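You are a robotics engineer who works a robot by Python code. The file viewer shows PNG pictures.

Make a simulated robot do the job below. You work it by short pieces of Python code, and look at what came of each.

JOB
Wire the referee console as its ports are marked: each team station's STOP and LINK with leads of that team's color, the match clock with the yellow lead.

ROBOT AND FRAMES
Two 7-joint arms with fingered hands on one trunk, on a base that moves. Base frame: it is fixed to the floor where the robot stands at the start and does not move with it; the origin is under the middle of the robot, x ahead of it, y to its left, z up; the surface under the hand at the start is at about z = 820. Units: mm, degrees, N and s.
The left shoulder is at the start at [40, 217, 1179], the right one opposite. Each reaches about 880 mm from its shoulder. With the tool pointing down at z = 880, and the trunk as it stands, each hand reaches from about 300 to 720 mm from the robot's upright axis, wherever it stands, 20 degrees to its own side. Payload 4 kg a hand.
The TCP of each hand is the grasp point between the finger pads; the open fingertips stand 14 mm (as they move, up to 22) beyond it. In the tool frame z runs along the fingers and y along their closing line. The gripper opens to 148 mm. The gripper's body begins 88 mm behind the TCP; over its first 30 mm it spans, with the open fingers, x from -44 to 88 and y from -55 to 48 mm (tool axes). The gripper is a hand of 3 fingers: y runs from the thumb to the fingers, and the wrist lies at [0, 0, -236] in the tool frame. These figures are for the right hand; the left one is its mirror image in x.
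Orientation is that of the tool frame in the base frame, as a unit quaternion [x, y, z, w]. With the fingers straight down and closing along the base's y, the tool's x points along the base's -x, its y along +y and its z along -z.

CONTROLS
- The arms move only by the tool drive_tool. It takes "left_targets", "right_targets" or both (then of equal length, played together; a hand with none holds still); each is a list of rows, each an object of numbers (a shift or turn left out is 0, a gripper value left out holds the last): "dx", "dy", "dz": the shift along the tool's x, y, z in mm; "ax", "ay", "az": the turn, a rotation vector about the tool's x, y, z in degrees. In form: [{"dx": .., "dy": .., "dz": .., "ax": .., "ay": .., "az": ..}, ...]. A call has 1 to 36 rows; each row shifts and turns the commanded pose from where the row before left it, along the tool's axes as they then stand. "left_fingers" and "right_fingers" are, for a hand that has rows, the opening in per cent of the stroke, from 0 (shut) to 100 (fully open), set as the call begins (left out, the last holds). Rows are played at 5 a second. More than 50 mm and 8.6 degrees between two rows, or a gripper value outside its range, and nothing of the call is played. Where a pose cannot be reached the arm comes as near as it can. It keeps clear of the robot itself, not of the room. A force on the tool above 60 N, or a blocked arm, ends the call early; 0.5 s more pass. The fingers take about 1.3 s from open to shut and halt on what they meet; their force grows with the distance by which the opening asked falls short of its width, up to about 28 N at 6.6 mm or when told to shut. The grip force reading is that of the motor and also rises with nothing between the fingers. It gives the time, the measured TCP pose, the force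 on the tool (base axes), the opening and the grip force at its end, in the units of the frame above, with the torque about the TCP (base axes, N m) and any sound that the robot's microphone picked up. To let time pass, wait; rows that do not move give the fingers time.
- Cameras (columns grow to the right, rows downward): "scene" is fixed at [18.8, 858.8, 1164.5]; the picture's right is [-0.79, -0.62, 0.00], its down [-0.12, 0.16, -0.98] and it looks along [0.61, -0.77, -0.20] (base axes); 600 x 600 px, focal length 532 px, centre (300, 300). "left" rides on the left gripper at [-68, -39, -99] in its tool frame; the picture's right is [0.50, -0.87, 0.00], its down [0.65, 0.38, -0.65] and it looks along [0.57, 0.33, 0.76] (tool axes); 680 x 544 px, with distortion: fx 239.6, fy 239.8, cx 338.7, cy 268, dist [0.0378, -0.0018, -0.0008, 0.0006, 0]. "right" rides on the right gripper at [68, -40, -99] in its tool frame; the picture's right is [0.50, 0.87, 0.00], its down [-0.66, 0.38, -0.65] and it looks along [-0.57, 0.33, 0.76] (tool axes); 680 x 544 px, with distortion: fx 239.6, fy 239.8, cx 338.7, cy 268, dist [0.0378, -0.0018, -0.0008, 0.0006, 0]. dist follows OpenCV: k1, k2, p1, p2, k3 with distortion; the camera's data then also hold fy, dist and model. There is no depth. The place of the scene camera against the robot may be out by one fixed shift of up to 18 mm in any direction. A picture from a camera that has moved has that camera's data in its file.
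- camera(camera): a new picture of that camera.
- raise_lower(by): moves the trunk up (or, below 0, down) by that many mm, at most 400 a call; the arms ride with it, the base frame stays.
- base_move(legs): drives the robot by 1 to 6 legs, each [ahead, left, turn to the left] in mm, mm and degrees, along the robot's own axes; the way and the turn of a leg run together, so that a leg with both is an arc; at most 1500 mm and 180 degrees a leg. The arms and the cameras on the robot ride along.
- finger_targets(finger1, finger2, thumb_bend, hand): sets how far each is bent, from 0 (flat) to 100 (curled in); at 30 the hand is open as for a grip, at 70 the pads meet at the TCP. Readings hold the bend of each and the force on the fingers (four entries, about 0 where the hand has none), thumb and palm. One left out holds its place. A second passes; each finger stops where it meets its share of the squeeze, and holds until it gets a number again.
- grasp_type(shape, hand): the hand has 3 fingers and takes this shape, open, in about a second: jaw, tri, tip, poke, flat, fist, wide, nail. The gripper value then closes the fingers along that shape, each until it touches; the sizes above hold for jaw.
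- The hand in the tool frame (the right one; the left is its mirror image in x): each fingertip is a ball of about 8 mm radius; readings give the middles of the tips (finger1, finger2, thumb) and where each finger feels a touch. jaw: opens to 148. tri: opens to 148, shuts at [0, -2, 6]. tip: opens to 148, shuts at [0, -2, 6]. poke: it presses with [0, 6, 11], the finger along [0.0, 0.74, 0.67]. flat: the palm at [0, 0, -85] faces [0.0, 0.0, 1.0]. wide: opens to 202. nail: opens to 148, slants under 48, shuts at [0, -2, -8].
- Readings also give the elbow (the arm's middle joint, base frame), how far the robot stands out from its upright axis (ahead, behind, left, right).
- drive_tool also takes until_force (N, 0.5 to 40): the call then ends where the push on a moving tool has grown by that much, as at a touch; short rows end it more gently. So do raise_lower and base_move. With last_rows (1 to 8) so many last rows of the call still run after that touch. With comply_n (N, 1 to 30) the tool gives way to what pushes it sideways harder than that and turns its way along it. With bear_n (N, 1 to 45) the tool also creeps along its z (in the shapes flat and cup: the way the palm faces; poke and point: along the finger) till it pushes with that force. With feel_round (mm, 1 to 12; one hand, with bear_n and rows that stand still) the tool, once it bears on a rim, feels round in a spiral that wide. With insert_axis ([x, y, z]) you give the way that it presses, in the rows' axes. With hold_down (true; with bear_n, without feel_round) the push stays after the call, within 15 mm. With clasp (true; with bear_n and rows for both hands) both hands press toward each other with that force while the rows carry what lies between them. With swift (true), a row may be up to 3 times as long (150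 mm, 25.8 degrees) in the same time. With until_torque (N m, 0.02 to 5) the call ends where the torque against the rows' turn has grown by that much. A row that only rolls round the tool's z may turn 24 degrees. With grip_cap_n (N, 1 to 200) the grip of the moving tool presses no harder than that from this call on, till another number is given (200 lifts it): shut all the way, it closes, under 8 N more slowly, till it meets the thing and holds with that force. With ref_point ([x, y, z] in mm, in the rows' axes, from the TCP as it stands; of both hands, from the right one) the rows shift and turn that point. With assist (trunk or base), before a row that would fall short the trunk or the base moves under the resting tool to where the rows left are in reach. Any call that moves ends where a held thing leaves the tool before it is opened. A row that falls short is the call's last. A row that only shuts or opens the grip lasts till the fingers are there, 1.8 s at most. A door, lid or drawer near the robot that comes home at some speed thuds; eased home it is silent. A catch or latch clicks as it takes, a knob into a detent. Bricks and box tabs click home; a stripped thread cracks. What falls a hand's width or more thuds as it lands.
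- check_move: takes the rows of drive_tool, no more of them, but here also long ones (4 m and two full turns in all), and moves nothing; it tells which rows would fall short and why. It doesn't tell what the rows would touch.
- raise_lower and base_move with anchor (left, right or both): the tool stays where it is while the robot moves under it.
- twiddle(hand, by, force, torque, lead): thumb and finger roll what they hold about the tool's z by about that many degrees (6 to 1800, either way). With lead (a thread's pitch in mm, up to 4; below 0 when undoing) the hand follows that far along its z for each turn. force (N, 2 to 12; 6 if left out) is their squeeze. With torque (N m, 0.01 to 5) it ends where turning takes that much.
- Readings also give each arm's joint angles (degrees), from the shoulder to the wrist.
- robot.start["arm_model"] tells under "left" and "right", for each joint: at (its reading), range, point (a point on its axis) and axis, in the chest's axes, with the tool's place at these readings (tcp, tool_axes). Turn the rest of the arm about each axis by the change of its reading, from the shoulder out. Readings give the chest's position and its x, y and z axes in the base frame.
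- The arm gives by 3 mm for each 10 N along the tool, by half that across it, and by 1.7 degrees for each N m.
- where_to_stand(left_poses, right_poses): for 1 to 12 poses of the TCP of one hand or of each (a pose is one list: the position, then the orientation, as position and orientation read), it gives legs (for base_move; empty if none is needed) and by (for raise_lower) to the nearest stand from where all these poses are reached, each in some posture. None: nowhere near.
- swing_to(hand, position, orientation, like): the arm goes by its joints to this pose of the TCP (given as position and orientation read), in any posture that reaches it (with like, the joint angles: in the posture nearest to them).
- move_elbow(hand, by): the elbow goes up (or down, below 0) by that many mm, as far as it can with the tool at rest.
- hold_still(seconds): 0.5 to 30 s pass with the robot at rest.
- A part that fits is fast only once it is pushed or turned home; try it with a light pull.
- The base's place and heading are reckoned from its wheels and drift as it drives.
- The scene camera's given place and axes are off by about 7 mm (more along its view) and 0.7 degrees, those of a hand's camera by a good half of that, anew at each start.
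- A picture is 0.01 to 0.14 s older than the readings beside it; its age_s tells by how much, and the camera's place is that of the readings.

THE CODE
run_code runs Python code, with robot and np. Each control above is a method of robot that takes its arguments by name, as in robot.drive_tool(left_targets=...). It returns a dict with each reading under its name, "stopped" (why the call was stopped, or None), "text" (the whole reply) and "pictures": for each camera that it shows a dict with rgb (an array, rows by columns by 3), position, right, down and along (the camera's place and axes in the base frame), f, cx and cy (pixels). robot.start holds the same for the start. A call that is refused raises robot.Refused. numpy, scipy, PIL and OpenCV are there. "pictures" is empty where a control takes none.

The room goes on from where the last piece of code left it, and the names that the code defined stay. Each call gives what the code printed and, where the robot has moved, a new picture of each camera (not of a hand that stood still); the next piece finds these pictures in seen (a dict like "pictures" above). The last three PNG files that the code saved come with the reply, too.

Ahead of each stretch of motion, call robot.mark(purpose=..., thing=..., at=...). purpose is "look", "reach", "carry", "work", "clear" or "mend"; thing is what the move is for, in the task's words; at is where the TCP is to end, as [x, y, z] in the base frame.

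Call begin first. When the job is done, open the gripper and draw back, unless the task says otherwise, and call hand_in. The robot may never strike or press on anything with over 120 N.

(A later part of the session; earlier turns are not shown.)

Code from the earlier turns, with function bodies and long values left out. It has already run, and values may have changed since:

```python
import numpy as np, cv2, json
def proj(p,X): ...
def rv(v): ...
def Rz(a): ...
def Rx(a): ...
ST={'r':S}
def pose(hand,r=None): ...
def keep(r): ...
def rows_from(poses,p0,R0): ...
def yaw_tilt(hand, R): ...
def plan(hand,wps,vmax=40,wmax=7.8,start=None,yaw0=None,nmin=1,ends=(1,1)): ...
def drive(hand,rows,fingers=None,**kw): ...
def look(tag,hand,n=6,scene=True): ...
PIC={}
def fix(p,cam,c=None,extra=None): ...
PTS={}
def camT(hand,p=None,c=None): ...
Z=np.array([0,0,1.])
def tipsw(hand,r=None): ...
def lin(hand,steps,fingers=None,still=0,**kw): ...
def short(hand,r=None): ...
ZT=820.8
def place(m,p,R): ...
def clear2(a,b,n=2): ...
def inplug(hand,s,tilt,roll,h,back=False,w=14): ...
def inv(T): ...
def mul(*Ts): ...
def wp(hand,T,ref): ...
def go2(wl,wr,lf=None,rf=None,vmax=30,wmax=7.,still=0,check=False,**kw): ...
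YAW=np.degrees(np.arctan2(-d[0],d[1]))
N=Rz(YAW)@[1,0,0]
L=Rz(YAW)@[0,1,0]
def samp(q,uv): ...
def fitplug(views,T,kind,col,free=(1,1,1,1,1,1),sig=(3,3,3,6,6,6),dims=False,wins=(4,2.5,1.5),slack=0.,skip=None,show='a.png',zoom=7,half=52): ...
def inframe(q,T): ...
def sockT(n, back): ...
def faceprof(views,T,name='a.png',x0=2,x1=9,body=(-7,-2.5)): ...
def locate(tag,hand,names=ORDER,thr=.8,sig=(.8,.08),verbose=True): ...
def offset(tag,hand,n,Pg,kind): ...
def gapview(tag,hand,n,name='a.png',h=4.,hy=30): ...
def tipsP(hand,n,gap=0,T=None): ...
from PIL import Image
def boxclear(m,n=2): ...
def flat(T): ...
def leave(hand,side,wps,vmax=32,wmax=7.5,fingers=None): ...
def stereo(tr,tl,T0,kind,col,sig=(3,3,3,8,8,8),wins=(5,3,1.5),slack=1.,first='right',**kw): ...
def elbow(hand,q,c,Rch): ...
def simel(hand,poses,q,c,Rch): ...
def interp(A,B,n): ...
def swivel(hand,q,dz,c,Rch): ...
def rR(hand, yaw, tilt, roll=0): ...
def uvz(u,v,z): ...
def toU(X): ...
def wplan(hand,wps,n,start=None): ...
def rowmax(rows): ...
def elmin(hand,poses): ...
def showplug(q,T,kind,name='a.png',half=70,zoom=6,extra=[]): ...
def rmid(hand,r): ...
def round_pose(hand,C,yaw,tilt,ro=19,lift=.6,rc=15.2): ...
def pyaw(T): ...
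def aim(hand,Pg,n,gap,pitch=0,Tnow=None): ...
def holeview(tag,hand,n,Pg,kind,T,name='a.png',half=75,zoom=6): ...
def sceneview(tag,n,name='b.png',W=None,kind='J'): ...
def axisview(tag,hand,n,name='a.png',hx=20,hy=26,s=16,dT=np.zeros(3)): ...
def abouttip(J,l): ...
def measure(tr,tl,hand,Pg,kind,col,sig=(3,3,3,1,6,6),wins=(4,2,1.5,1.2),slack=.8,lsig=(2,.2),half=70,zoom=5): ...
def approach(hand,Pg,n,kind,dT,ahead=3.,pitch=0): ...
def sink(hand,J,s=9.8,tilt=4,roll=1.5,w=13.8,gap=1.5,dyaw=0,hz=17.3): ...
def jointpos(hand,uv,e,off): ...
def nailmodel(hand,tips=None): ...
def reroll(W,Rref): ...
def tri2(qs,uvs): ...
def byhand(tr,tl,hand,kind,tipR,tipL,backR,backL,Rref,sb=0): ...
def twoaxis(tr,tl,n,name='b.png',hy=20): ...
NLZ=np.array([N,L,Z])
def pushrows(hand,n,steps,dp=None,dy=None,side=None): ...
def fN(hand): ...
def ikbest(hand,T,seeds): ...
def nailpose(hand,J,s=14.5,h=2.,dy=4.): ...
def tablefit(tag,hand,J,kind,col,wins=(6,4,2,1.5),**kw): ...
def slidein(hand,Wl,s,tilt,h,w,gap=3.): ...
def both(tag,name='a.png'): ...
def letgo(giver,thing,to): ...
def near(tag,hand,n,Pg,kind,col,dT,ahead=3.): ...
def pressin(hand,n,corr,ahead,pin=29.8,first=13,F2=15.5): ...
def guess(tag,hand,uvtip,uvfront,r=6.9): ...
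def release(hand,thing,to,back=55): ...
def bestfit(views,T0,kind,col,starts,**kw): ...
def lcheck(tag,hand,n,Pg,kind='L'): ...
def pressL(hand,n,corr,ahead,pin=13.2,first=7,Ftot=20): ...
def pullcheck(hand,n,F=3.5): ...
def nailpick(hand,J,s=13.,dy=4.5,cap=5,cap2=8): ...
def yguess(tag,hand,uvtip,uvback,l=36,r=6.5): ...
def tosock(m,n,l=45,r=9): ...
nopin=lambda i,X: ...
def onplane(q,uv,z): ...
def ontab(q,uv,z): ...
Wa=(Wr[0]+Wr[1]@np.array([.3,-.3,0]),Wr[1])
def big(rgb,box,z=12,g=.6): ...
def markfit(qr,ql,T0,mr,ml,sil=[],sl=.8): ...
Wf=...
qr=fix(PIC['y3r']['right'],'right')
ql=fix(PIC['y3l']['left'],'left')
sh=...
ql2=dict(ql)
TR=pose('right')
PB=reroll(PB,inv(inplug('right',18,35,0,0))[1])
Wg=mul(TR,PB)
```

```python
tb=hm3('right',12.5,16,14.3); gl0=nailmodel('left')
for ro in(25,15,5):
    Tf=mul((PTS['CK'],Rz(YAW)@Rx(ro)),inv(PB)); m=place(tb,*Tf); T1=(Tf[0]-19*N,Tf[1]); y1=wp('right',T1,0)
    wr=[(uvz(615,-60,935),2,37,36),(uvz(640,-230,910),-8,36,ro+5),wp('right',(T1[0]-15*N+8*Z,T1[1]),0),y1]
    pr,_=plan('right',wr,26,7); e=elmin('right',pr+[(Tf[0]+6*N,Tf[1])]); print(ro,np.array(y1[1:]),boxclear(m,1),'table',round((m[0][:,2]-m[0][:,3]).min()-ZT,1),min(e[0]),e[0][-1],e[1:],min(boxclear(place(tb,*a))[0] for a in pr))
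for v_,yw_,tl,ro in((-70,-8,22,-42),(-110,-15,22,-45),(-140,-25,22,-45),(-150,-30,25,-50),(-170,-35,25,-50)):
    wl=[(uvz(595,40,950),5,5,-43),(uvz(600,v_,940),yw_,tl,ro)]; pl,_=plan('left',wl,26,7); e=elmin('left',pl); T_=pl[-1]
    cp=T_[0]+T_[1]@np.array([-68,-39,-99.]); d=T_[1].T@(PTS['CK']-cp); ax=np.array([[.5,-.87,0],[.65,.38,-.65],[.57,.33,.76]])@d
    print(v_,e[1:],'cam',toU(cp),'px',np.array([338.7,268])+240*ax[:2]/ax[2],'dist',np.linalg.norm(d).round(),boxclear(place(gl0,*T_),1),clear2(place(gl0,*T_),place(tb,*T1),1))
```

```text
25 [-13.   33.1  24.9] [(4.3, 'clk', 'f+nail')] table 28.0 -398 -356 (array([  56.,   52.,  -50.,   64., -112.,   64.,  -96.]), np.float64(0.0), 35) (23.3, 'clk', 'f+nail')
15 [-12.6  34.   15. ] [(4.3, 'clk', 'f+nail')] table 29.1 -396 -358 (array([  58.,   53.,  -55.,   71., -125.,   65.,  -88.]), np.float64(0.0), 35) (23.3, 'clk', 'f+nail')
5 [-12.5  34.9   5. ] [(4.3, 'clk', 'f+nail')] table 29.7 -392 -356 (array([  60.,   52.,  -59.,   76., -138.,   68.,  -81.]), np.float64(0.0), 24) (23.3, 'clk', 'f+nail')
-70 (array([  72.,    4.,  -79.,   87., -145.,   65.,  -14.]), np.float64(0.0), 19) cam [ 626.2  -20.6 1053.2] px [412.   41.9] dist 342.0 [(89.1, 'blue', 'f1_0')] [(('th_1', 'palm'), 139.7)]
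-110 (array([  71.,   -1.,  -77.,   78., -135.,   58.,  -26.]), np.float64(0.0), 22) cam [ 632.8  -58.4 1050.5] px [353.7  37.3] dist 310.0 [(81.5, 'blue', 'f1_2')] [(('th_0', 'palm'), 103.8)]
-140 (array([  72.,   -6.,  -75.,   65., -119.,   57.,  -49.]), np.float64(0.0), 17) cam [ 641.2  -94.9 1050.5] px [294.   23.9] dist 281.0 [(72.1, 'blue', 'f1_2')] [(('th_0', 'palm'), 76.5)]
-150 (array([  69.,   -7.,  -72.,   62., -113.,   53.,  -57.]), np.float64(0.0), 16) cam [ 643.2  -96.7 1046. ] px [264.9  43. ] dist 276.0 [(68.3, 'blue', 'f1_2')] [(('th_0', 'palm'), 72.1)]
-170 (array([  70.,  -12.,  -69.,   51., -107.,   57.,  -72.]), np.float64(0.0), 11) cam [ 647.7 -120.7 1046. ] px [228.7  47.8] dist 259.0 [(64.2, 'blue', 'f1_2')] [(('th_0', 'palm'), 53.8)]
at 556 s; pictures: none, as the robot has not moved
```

```python
Tf=mul((PTS['CK'],Rz(YAW)@Rx(15)),inv(PB)); T1=(Tf[0]-20*N,Tf[1])
wr=[(uvz(615,-60,925),2,37,36),(uvz(640,-220,900),-8,36,20),wp('right',(T1[0]-15*N+6*Z,T1[1]),0),wp('right',T1,0)]
wl=[(uvz(590,60,948),3,3,-46),(uvz(605,-125,925),-17,20,-57)]
pl,pr=go2(wl,wr,vmax=24,wmax=6.5,check=True); cl=[clear2(place(gl0,*a),place(tb,*b),1)[0][1] for a,b in zip(pl,pr)]; el=elmin('left',pl); er=elmin('right',pr)
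T_=pl[-1]; cp=T_[0]+T_[1]@np.array([-68,-39,-99.]); d=T_[1].T@(PTS['CK']-cp); ax=np.array([[.5,-.87,0],[.65,.38,-.65],[.57,.33,.76]])@d
print(cl,el[1:],er[1:],min(er[0]),min(boxclear(place(gl0,*a))[0] for a in pl),toU(cp),np.array([338.7,268])+240*ax[:2]/ax[2])
if min(cl)>15 and el[2]<1 and er[2]<1 and min(er[0])>-410 and el[3]>8:
    robot.mark(purpose='carry',thing='second plug of the yellow lead',at=T1[0].round().tolist())
    go2(wl,wr,vmax=24,wmax=6.5); short('right'); print(ST['r']['right_joint angles'],toU(np.array(ST['r']['right_elbow'])))
    lcheck('z1','right','CK',PB,'C'); showplug(camT('right',PIC['z1r']['right']),PB,'C','a.png',half=60,zoom=7)
```

```text
20 every row is in reach
left fingertips at the last pose, as now bent (base frame): [[608.0, -191.0, 921.0], [561.0, -191.0, 912.0], [578.0, -213.0, 952.0]]
right fingertips at the last pose, as now bent (base frame): [[652.0, -389.0, 870.0], [633.0, -378.0, 857.0], [650.0, -365.0, 869.0]]
[23.6, 26.6, 31.3, 35.9, 39.3, 43.6, 48.7, 54.2, 59.9, 65.7, 71.9, 78.3, 85.0, 92.0, 99.1, 106.5, 113.9, 121.4, 119.8, 112.7] (array([  63.,   -1.,  -71.,   71., -120.,   47.,  -41.]), np.float64(0.0), 22) (array([  55.,   57.,  -54.,   78., -126.,   64.,  -83.]), np.float64(0.0), 36) -394 (67.9, 'blue', 'f1_2') [ 647.   -54.6 1021. ] [315.4  47.5]
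t 561.2 stop: None | p [ 642.  -381.2  870.8] ytr [-12.5  34.   14.9] F [0.1, 0.4, -1.6] mean None T [0.02, -0.05, 0.0]
   bend [68.0, 66.0, 69.0] ff [11.2, 7.5, 0.0, 0.0, 17.9, 0.0] grip 18.3 tips [[9.3, 6.2, 7.8], [-15.8, 4.2, 6.6], [-0.2, -14.3, 9.1]]
   + right_touch [[10.1, 2.2, 14.6], [-11.3, 1.2, 6.7], [-0.3, -11.9, 10.0]]
   + left joints allow a turn about the tool's z of [140.0, -190.0]
   + right joints allow a turn about the tool's z of [280.0, -90.0]
   + stops so far 1
[55.4, 57.5, -55.0, 79.8, -125.8, 63.7, -81.8] [ 271.3 -376.7 1067.8]
seen ['CK'] shift NLZ [0.6 1.  0.2] +- [0.6 0.2 1.9] res [-0. -0.]
tip [-7.8  1.  -1.8] [14.8 -0.1  0. ]
left camera at [-75.  232.7 158.4] slope 1.47
right camera at [-37.2   2.4 132.2] slope 0.02
at 563 s; pictures: scene, right, left, b.png, a.png
```

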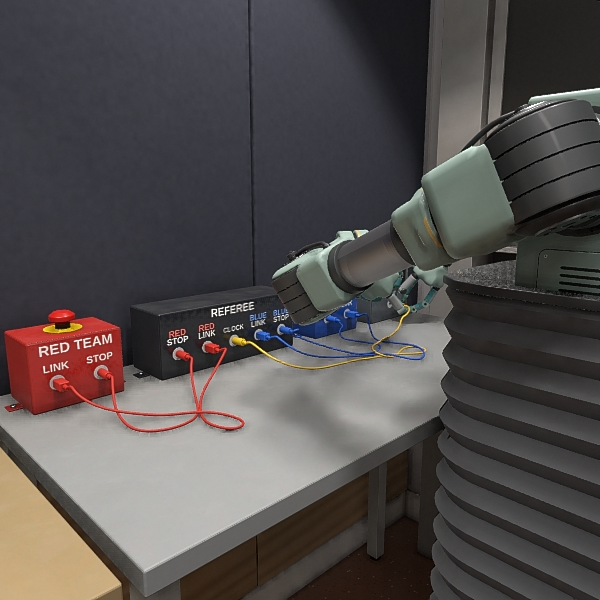

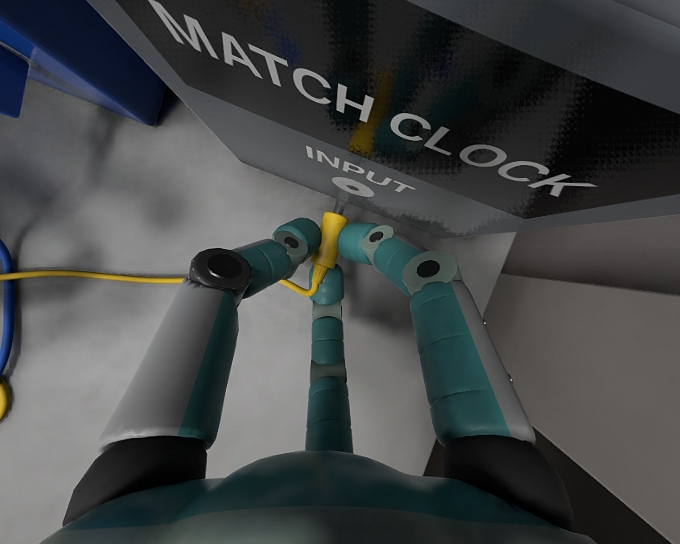

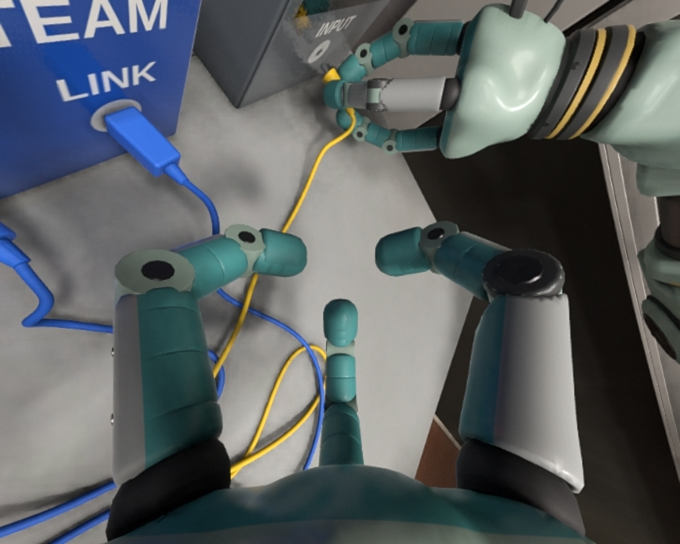

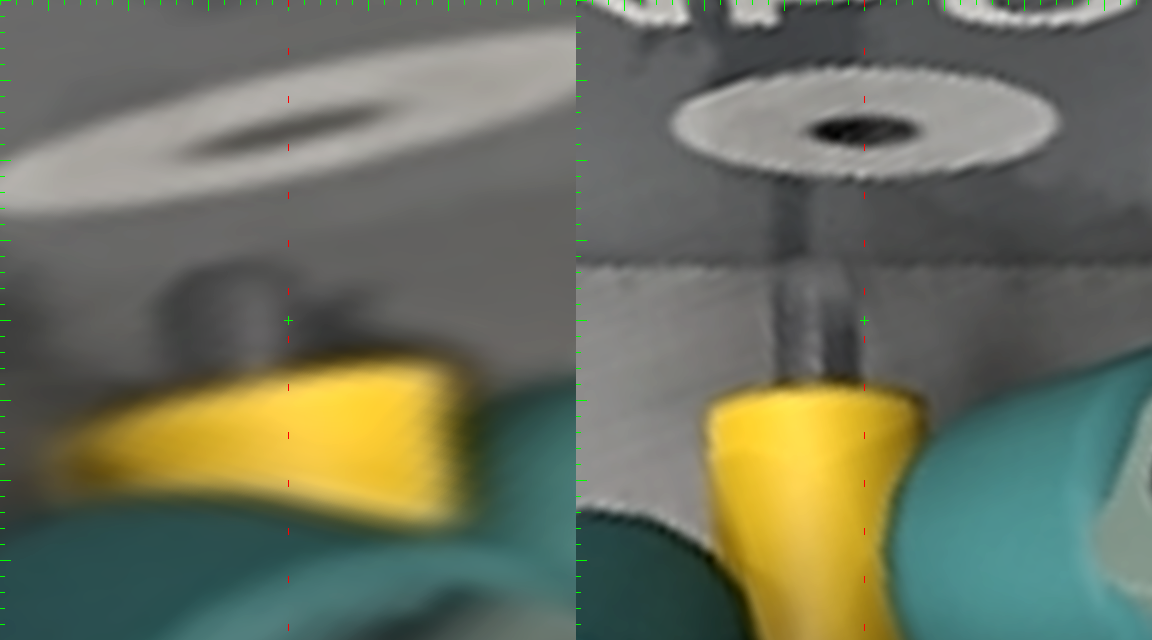

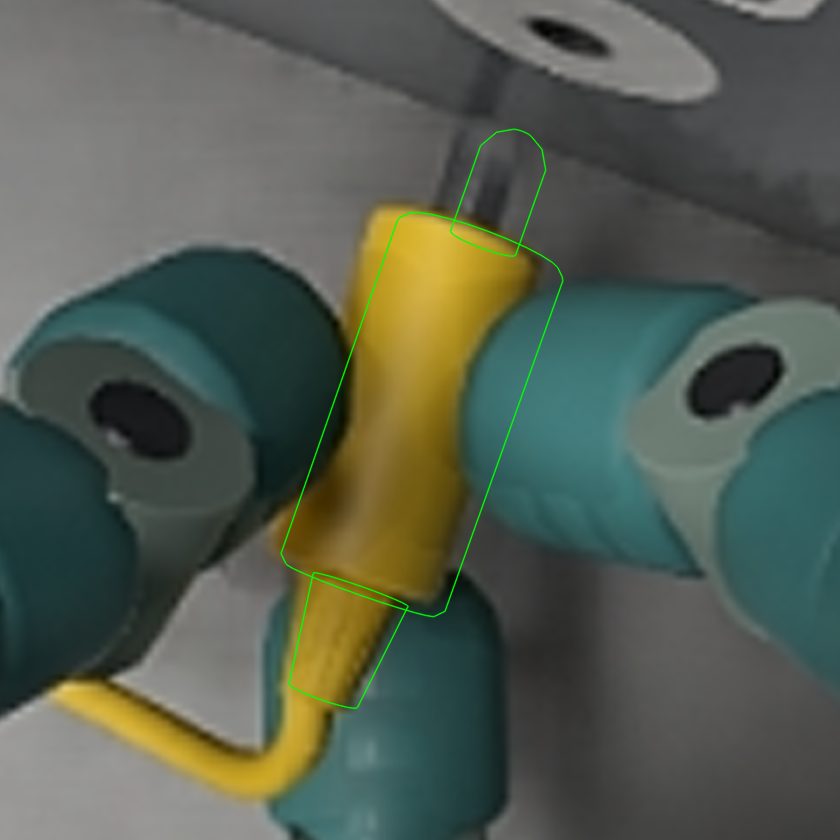

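```python
look('z1l','left',n=16,scene=False); look('z1r','right',n=12,scene=False)
Tr_=locate('z1r','right',sig=(2,.2)); Tl_=locate('z1l','left',sig=(2,.2))
vr=inframe(camT('right',PIC['z1r']['right']),inv(Tr_)); vl=inframe(camT('left',PIC['z1l']['left']),inv(Tl_))
print(proj(vl,PTS['CK']),proj(vr,PTS['CK']))
W0=mul(Tr_,PB); W0=(W0[0]+1.8*L,W0[1]@Rz(2))
Wz=bestfit([vr,vl],W0,'C',3,[(0,0,z,a,0) for z,a in((0,0),(1,0),(0,4),(-1,4),(1,4),(0,8),(-1,8),(-2,6),(2,-3))],free=(1,1,1,0,1,1),sig=(2,2,2,1,6,4),wins=(3,2),slack=.3)
Wz=fitplug([vr,vl],Wz,'C',3,free=(1,1,1,0,1,1),sig=(2,2,2,1,6,4),wins=(2,1.5,1.2),slack=.3)
print('tip',NLZ@(Wz[0]+9*Wz[1][:,0]-PTS['CK']),'axis',NLZ@Wz[1][:,0]*57.3); Pz=mul(inv(Tr_),Wz); print(Pz[0],np.array(yaw_tilt('right',inv(Pz)[1])))
Image.fromarray(np.hstack([big(PIC['z1l']['left']['rgb'],(300,35,370,125),11,.8),big(PIC['z1r']['right']['rgb'],(300,175,370,265),11,.8)])).save('b.png')
```

```text
seen ['CK'] shift NLZ [0.5 1.  0.1] +- [0.6 0.2 1.9] res [-0. -0.]
seen ['CK'] shift NLZ [ 0.1  0.  -0. ] +- [0.7 1.7 1.2] res [-0. -0.]
[[318.5  51.6]] [[352.5 187.1]]
[(79, '0.6'), (86, '0.7'), (80, '0.68'), (80, '0.68'), (80, '0.72'), (82, '0.76'), (78, '0.75'), (77, '0.77'), (85, '0.91')]
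fit n [66, 26] rms px 0.58 d [ 0.   0.1  0.2 -0.   0.2  0.2] +- [0.1 0.2 0.6 0.  0.5 0.3] shift [[-0.1 -0.3  1. ]]
tip [-7.9  3.4 -2.3] axis [57.2  2.2 -2. ]
[13.5 -5.2 21.1] [-6.3 37.8  0.4]
at 563 s; pictures: a.png, b.png
```

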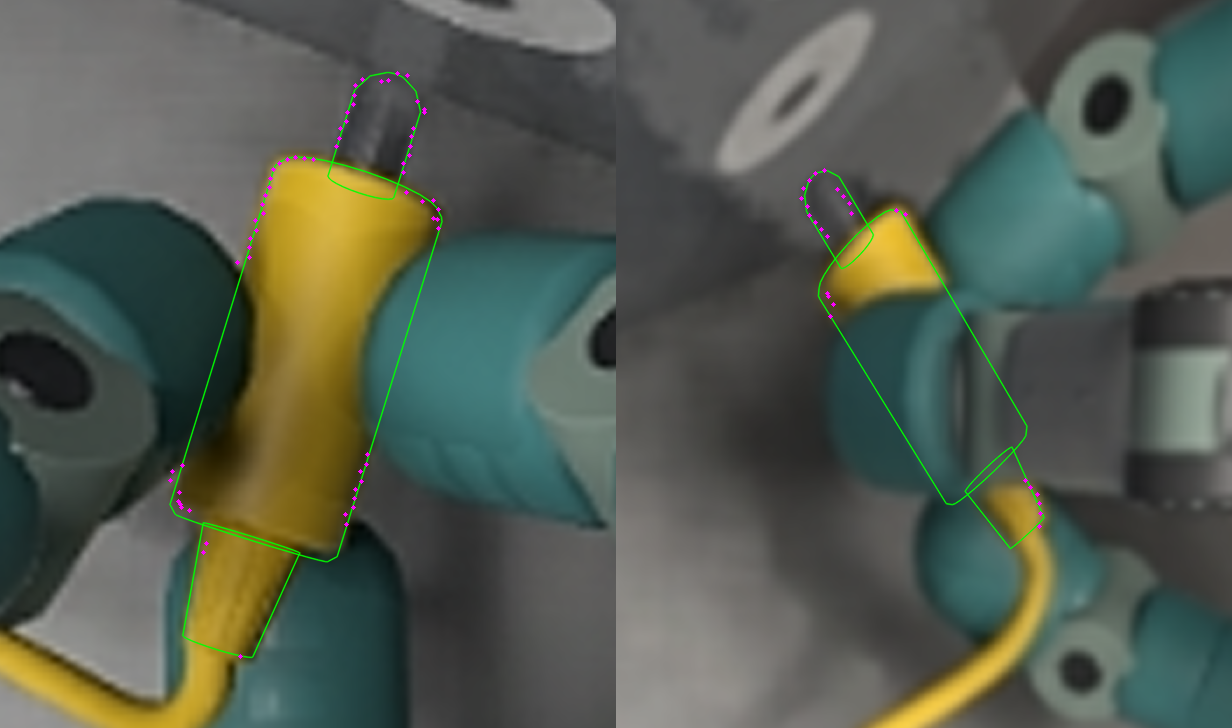

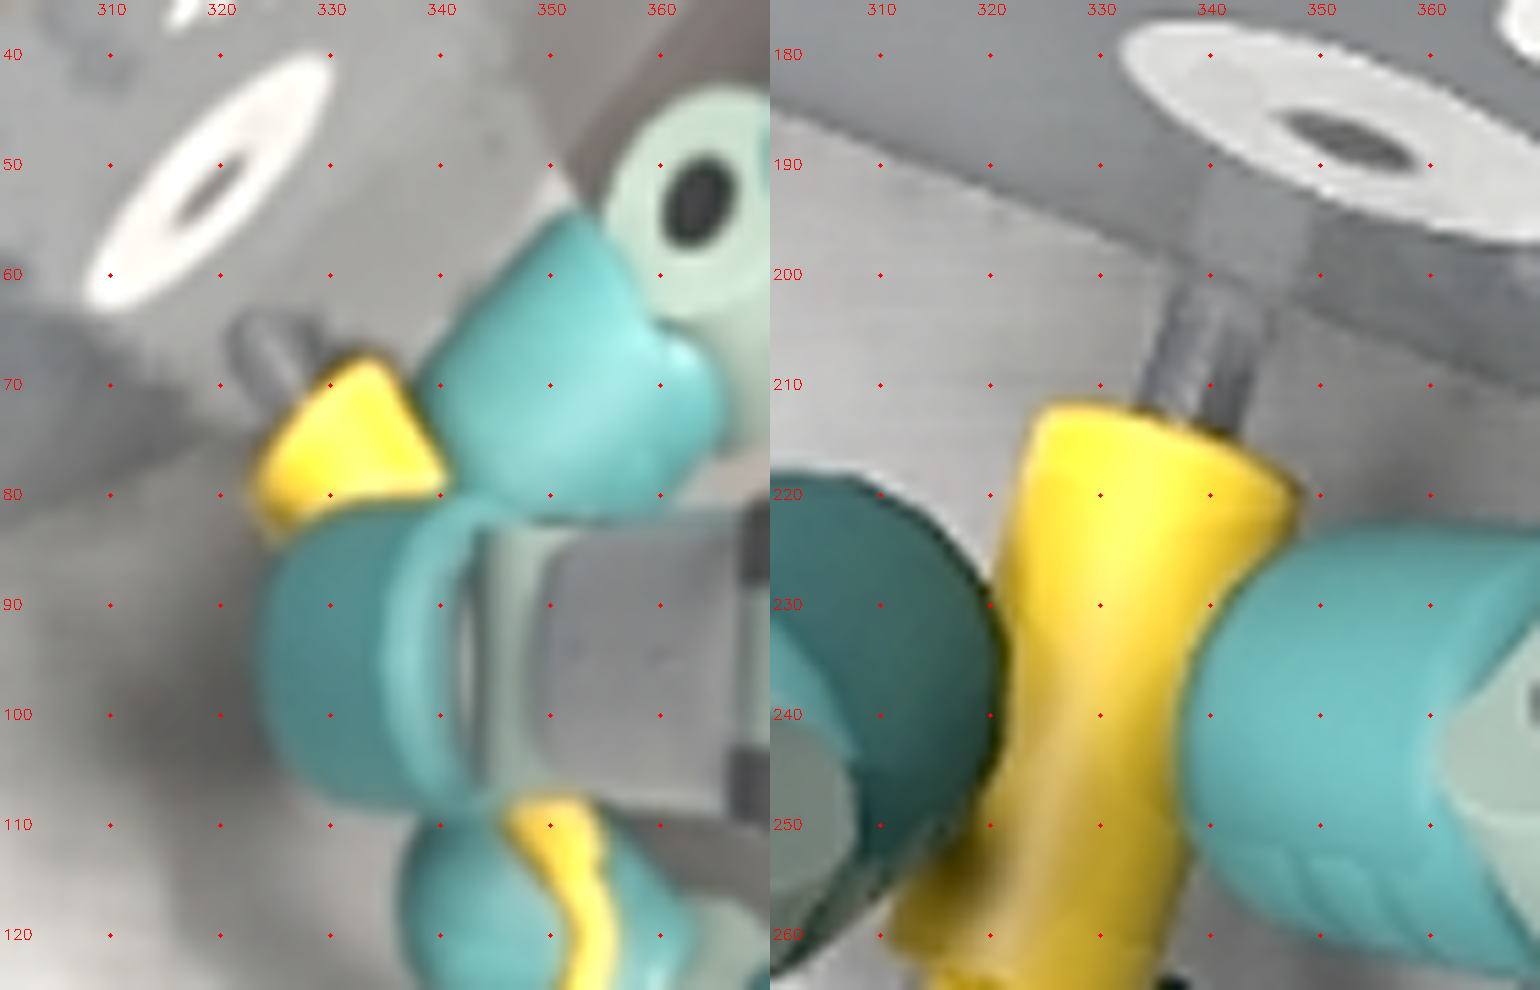

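```python
robot.mark(purpose='work',thing='second plug of the yellow lead into the match clock INPUT',at=Tf[0].round().tolist())
p,R=pose('right'); tipw=p+R@(Pz[0]+9*Pz[1][:,0]); Q=rv(np.radians(-2.5*L-1.5*Z)); Tn=(tipw+Q@(p-tipw)+4.8*N-3.1*L+1.0*Z,Q@R)
drive('right',rows_from(interp((p,R),Tn,4),p,R)+[dict(dx=0.)]*2); fN('right'); short('right')
look('z2l','left',n=12,scene=False); look('z2r','right',n=10,scene=False); twoaxis('z2r','z2l','CK')
Tr_=locate('z2r','right',sig=(2,.2)); Tl_=locate('z2l','left',sig=(2,.2)); vr=inframe(camT('right',PIC['z2r']['right']),inv(Tr_)); vl=inframe(camT('left',PIC['z2l']['left']),inv(Tl_))
Wz=fitplug([vr,vl],mul(Tr_,Pz),'C',3,free=(1,1,1,0,1,1),sig=(2,2,2,1,4,4),wins=(2.5,1.5,1.2),slack=.2); print('tip',NLZ@(Wz[0]+9*Wz[1][:,0]-PTS['CK']),'axis',NLZ@Wz[1][:,0]*57.3)
```

```text
t 564.6 stop None at [ 691.  -291.9  870.4] F(NLZ) [0.3 0.2 0.1] ff [11.2, 7.0, 0.1, 0.0, 17.6, 0.0]
t 564.6 stop: None | p [ 645.6 -382.   870.4] ytr [-13.3  36.4  15.3] F [-1.3, 0.2, -0.9] mean [0.3, 0.2, 0.11] T [0.0, -0.04, 0.04]
   bend [68.0, 66.0, 69.0] ff [11.2, 7.0, 0.1, 0.0, 17.6, 0.0] grip 18.0 tips [[9.3, 6.2, 7.8], [-15.8, 4.2, 6.6], [-0.2, -14.3, 9.1]]
   + right_touch [[10.4, 1.2, 14.3], [-10.0, 0.4, 5.5], [0.0, -11.2, 8.9]]
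   + right joints allow a turn about the tool's z of [280.0, -100.0]
   + stops so far 1
left camera at [-75.  232.6 158.4] slope 1.47
right camera at [-38.   -0.1 132.9] slope -0.0
seen ['CK'] shift NLZ [-0.2  0.7 -0.1] +- [0.6 0.2 1.9] res [-0. -0.]
seen ['CK'] shift NLZ [0.1 0.  0. ] +- [0.7 1.7 1.2] res [-0. -0.]
fit n [63, 27] rms px 0.48 d [0.1 0.4 0.4 0.  0.3 0.6] +- [0.1 0.1 0.2 0.  0.4 0.3] shift [[-0.1 -0.   0. ]]
tip [-3.3  1.4  0.2] axis [57.3  1.5  0.2]
at 566 s; pictures: scene, right, b.png, a.png
```

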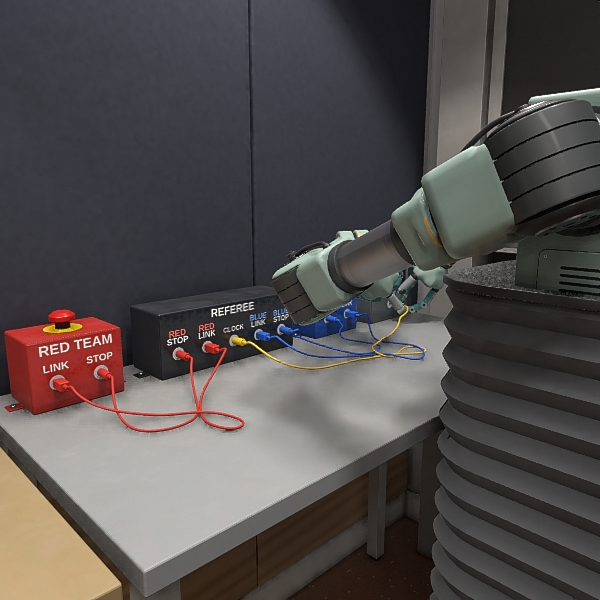

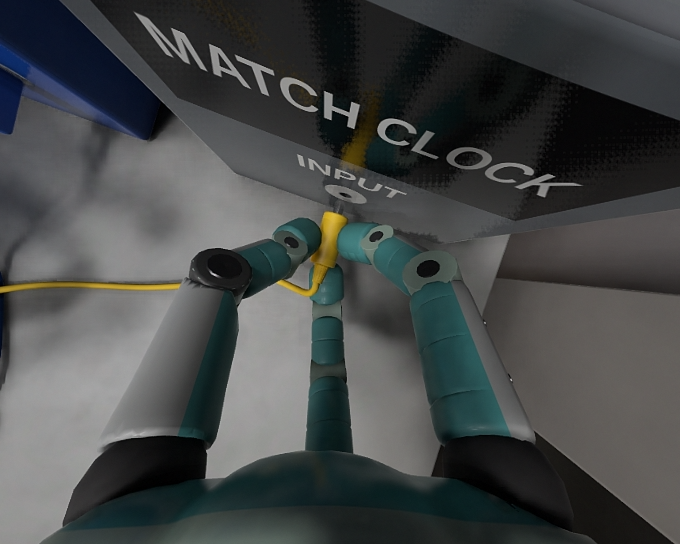

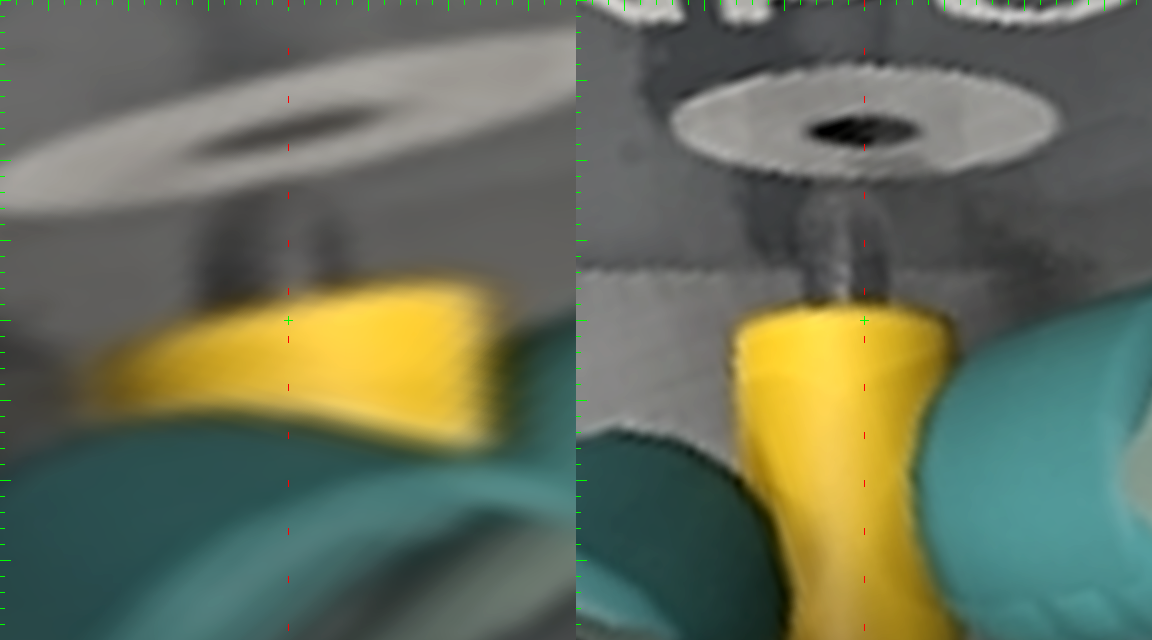

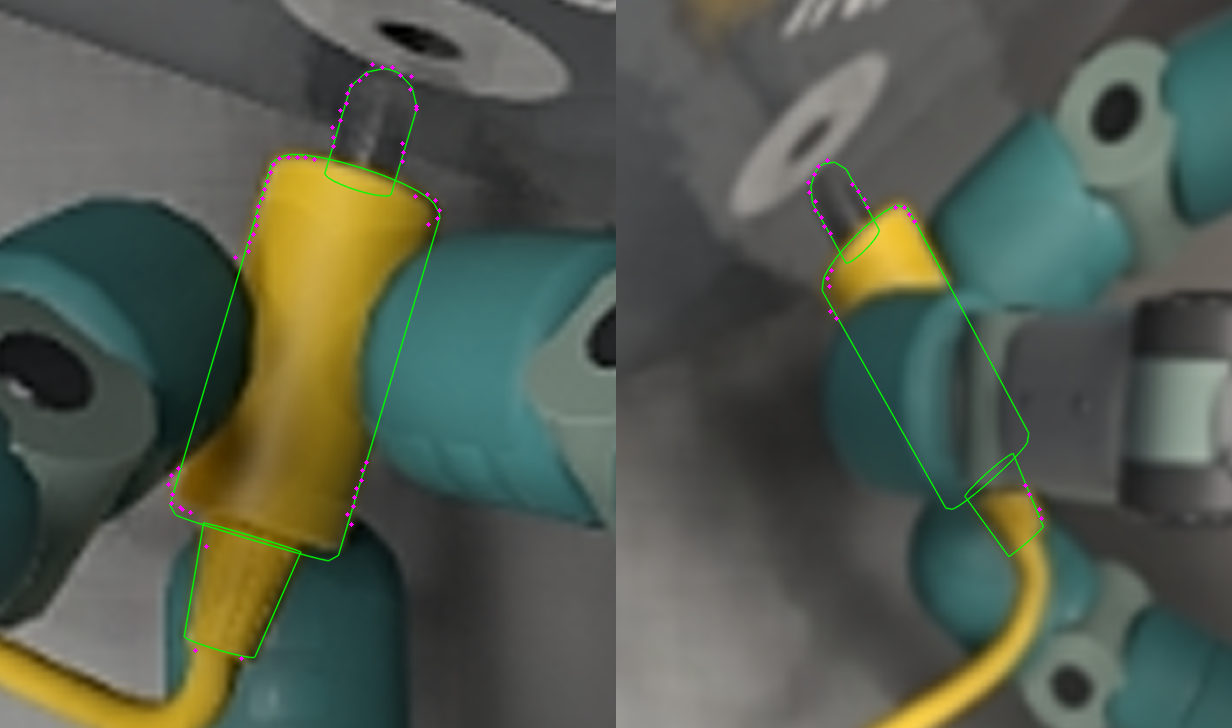

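```python
ok=pressL('right','CK',-1.2*L-.2*Z,3.3,pin=9.,first=5,Ftot=14); print(ok); short('right')
look('z3l','left',n=12,scene=False); look('z3r','right',n=10,scene=False); twoaxis('z3r','z3l','CK',hy=26)
Image.fromarray(np.hstack([big(PIC['z3l']['left']['rgb'],(295,25,375,115),9,.8),big(PIC['z3r']['right']['rgb'],(285,190,375,280),9,.8)])).save('a.png')
```

```text
t 567.9 stop None at [ 696.5 -293.8  870.4] F(NLZ) [-4.5 -0.3  1.4] ff [12.5, 7.9, 0.0, 0.1, 18.4, 0.1]
moved [ 5.5 -1.9  0. ]
t 569.8 stop stopped in row 6 (right hand): the force on the tool changed by as much as was asked; the commanded pose now lies on the row's line, as far along as the tool got at [ 704.7 -292.4  871.1] F(NLZ) [-4.6  1.8  1.3] ff [10.4, 7.7, 0.0, 0.0, 18.2, 0.0] snap
moved [13.7 -0.6  0.7]
True
t 569.8 stop: stopped in row 6 (right hand): the force on the tool changed by as much as was asked; the commanded pose now lies on the row's line, as far along as the tool got | p [ 659.1 -384.4  871.1] ytr [-13.   36.3  15.4] F [-4.3, 2.4, 1.3] mean None T [0.06, -0.02, 0.01]
   bend [67.0, 65.0, 69.0] ff [10.4, 7.7, 0.0, 0.0, 18.2, 0.0] grip 18.0 tips [[9.4, 6.9, 7.4], [-16.1, 3.2, 6.9], [-0.2, -15.5, 9.2]]
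   + right_touch [[9.5, 3.3, 12.8], [-11.2, 1.9, 6.0], [0.0, -9.9, 8.8]]
   + right joints allow a turn about the tool's z of [280.0, -100.0]
   + heard snap
   + stops so far 1
   + stopped in row 6 (right hand) the force on the tool changed by as much as was asked; the commanded pose now lies on the row's line, as far along as the tool got
left camera at [-74.9 232.8 158.2] slope 1.47
right camera at [-24.8  -1.2 132.5] slope -0.01
at 570 s; pictures: scene, right, b.png, a.png
```

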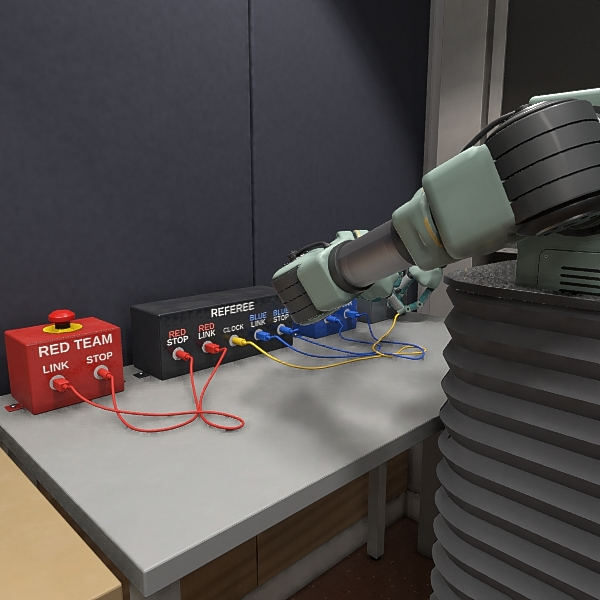

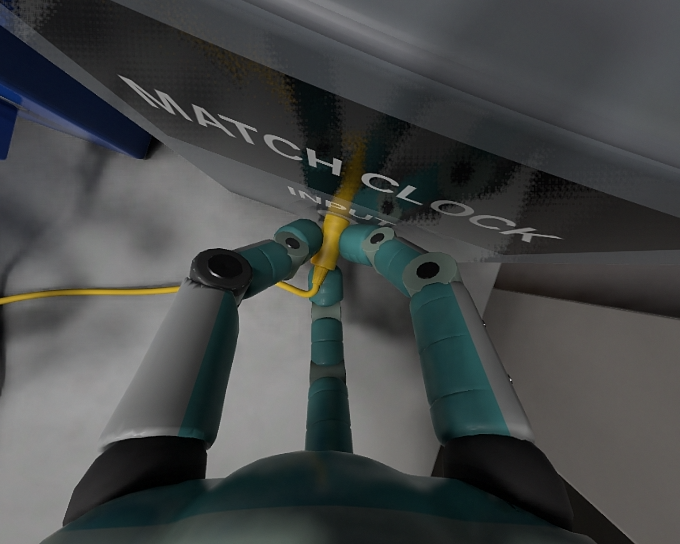

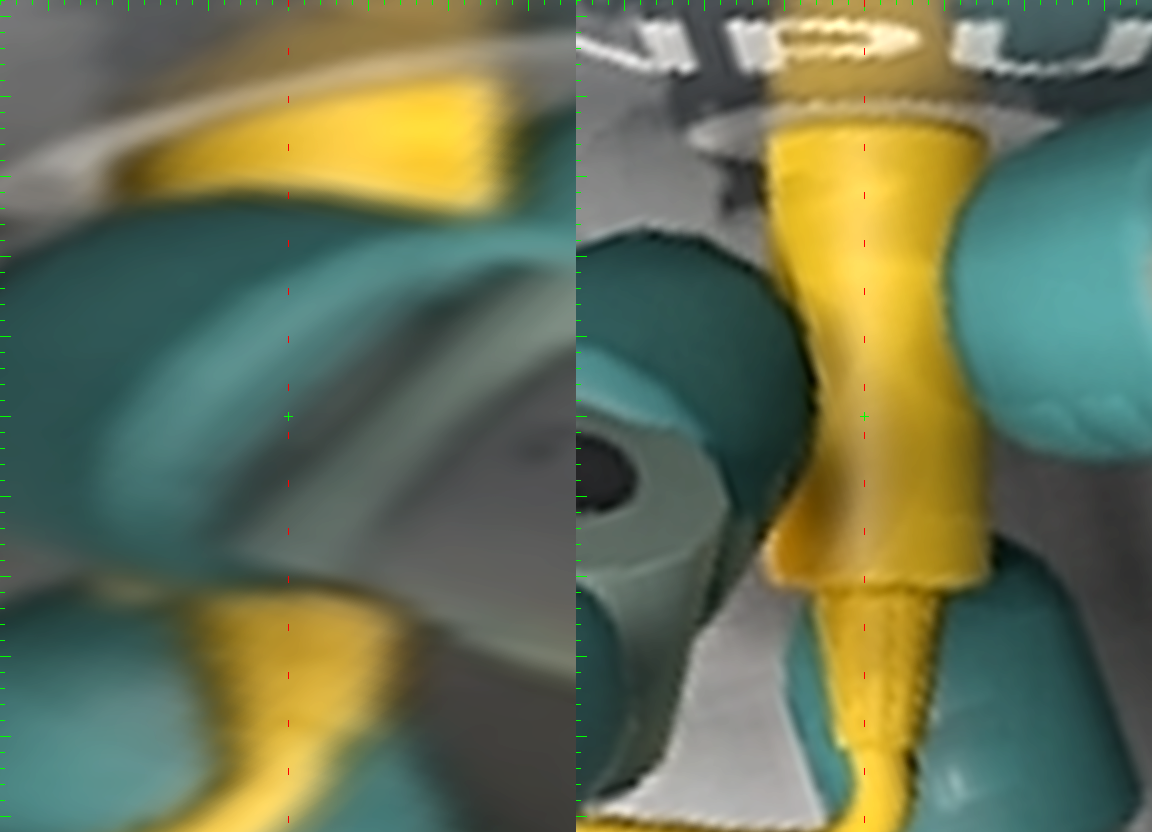

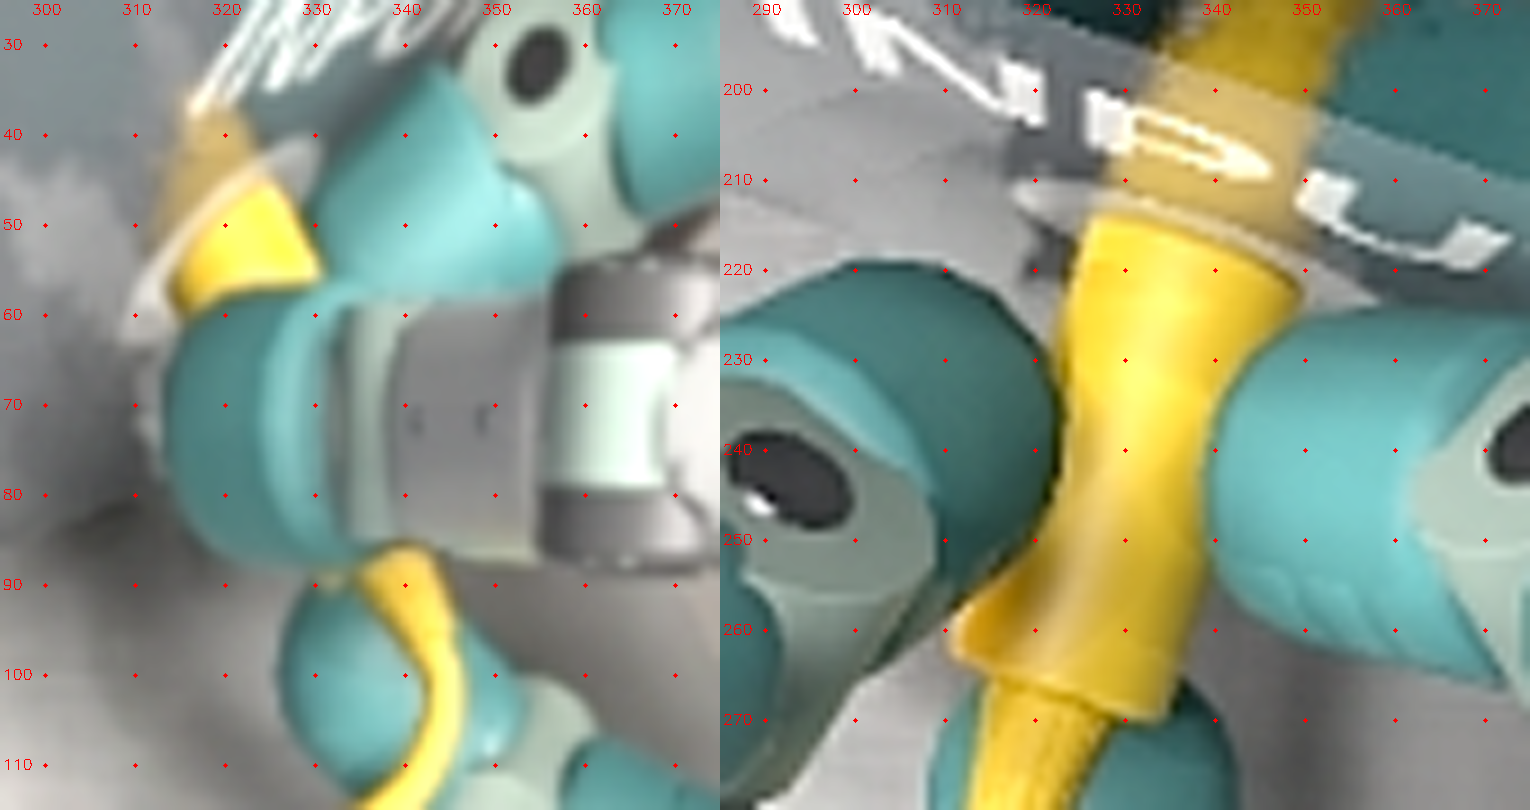

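```python
f0=-(np.array(ST['r']['right_ft_force'])@N)
drive('right',pushrows('right','CK',[-1.2,-1.1,-.8,-.5],side=[.4*L,.3*L,0,0])+[dict(dx=0.)]*2,until_force=f0+3); fN('right'); short('right')
look('z4l','left',n=12,scene=False); look('z4r','right',n=10,scene=False); twoaxis('z4r','z4l','CK',hy=26)
```

```text
t 571.1 stop None at [ 703.1 -292.1  870.5] F(NLZ) [ 1.5  0.  -0.5] ff [9.9, 7.6, 0.1, 0.0, 16.5, 0.1]
t 571.1 stop: None | p [ 657.5 -383.8  870.5] ytr [-13.3  36.6  15.4] F [3.7, -0.4, -0.6] mean [1.52, -0.17, -0.45] T [0.05, -0.03, -0.05]
   bend [67.0, 66.0, 69.0] ff [9.9, 7.6, 0.1, 0.0, 16.5, 0.1] grip 16.7 tips [[9.3, 7.0, 8.1], [-14.9, 4.0, 6.9], [-0.2, -15.5, 9.2]]
   + right_touch [[9.2, 2.1, 14.5], [-11.2, 0.7, 4.6], [-0.2, -9.7, 8.7]]
   + right joints allow a turn about the tool's z of [280.0, -100.0]
   + stops so far 1
left camera at [-74.2 232.4 158.9] slope 1.46
right camera at [-27.7  -0.8 131.5] slope -0.01
at 571 s; pictures: scene, b.png
```

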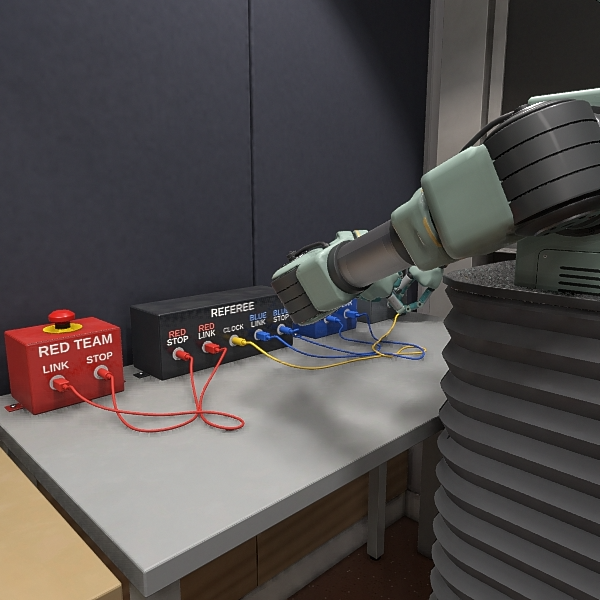

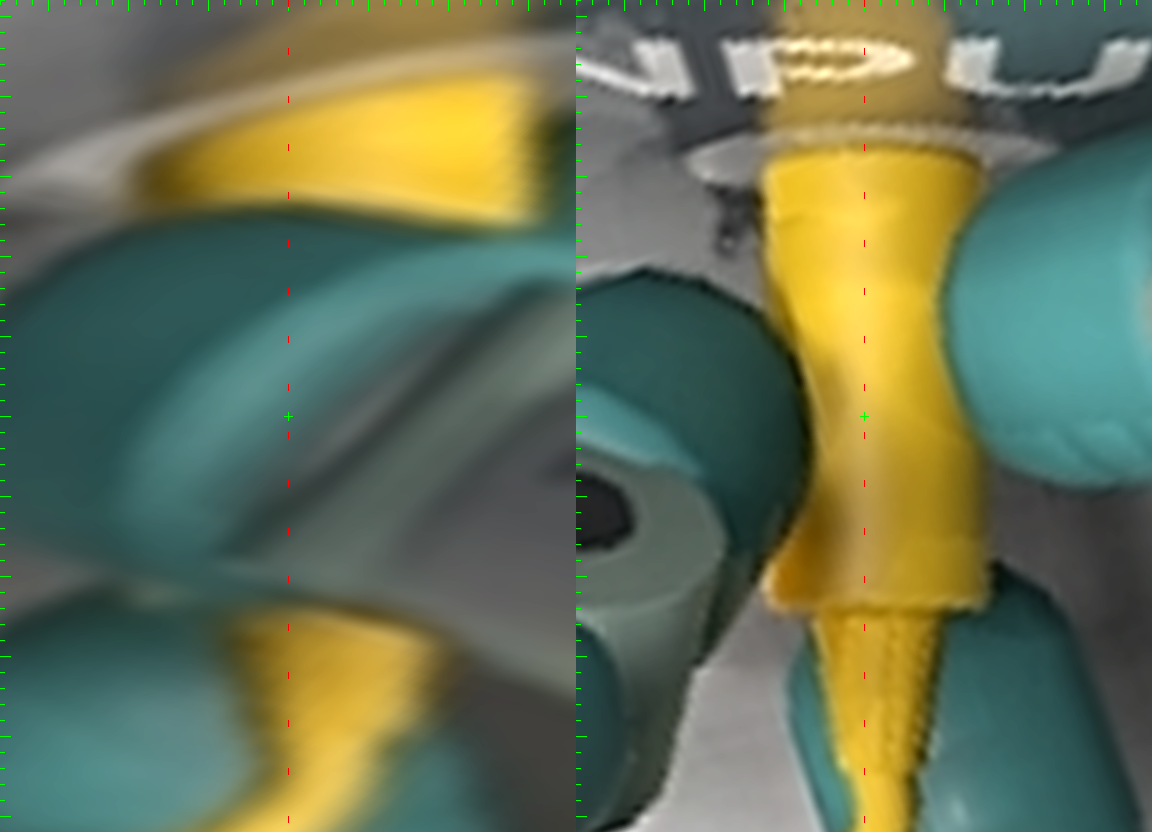

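```python
T_=pose('right'); sd=T_[1][:,1]*7
ps=[(T_[0]+sd*.6-.5*N,T_[1]),(T_[0]+sd-1.5*N-1.*T_[1][:,2],T_[1])]+[(T_[0]+sd-1.5*N-d*T_[1][:,2]+k*L,T_[1]) for d,k in((10,0),(28,0),(50,8))]
e=elmin('right',ps); print(e)
if min(e[0])>-412:
    robot.mark(purpose='clear',thing='second plug of the yellow lead',at=ps[-1][0].round().tolist())
    lin('right',[.6*N])
    keep(robot.finger_targets(finger1=66,finger2=57,thumb_bend=58,hand='right')); fN('right'); print(ST['r']['right_fingertips'],ST['r'].get('right_touch'))
    look('z5l','left',n=12,scene=False); look('z5r','right',n=10,scene=False); twoaxis('z5r','z5l','CK',hy=26)
```

```text
([-371, -372, -377, -386, -395], array([  55.,   62.,  -53.,   86., -127.,   64.,  -77.]), np.float64(0.0), 37)
t 573.0 stop None at [ 702.8 -292.5  869.9] F(NLZ) [ 0.2 -0.7  0.2] ff [1.4, 0.0, 0.0, 0.0, 0.0, 0.0]
[[10.2, 6.6, 7.7], [-29.7, 12.1, 6.9], [0.2, -36.6, 8.3]] [[8.1, -0.4, 9.8], None, None]
left camera at [-74.7 232.1 159.1] slope 1.46
right camera at [-25.5  -2.6 133.2] slope -0.02
at 573 s; pictures: scene, right, b.png
```

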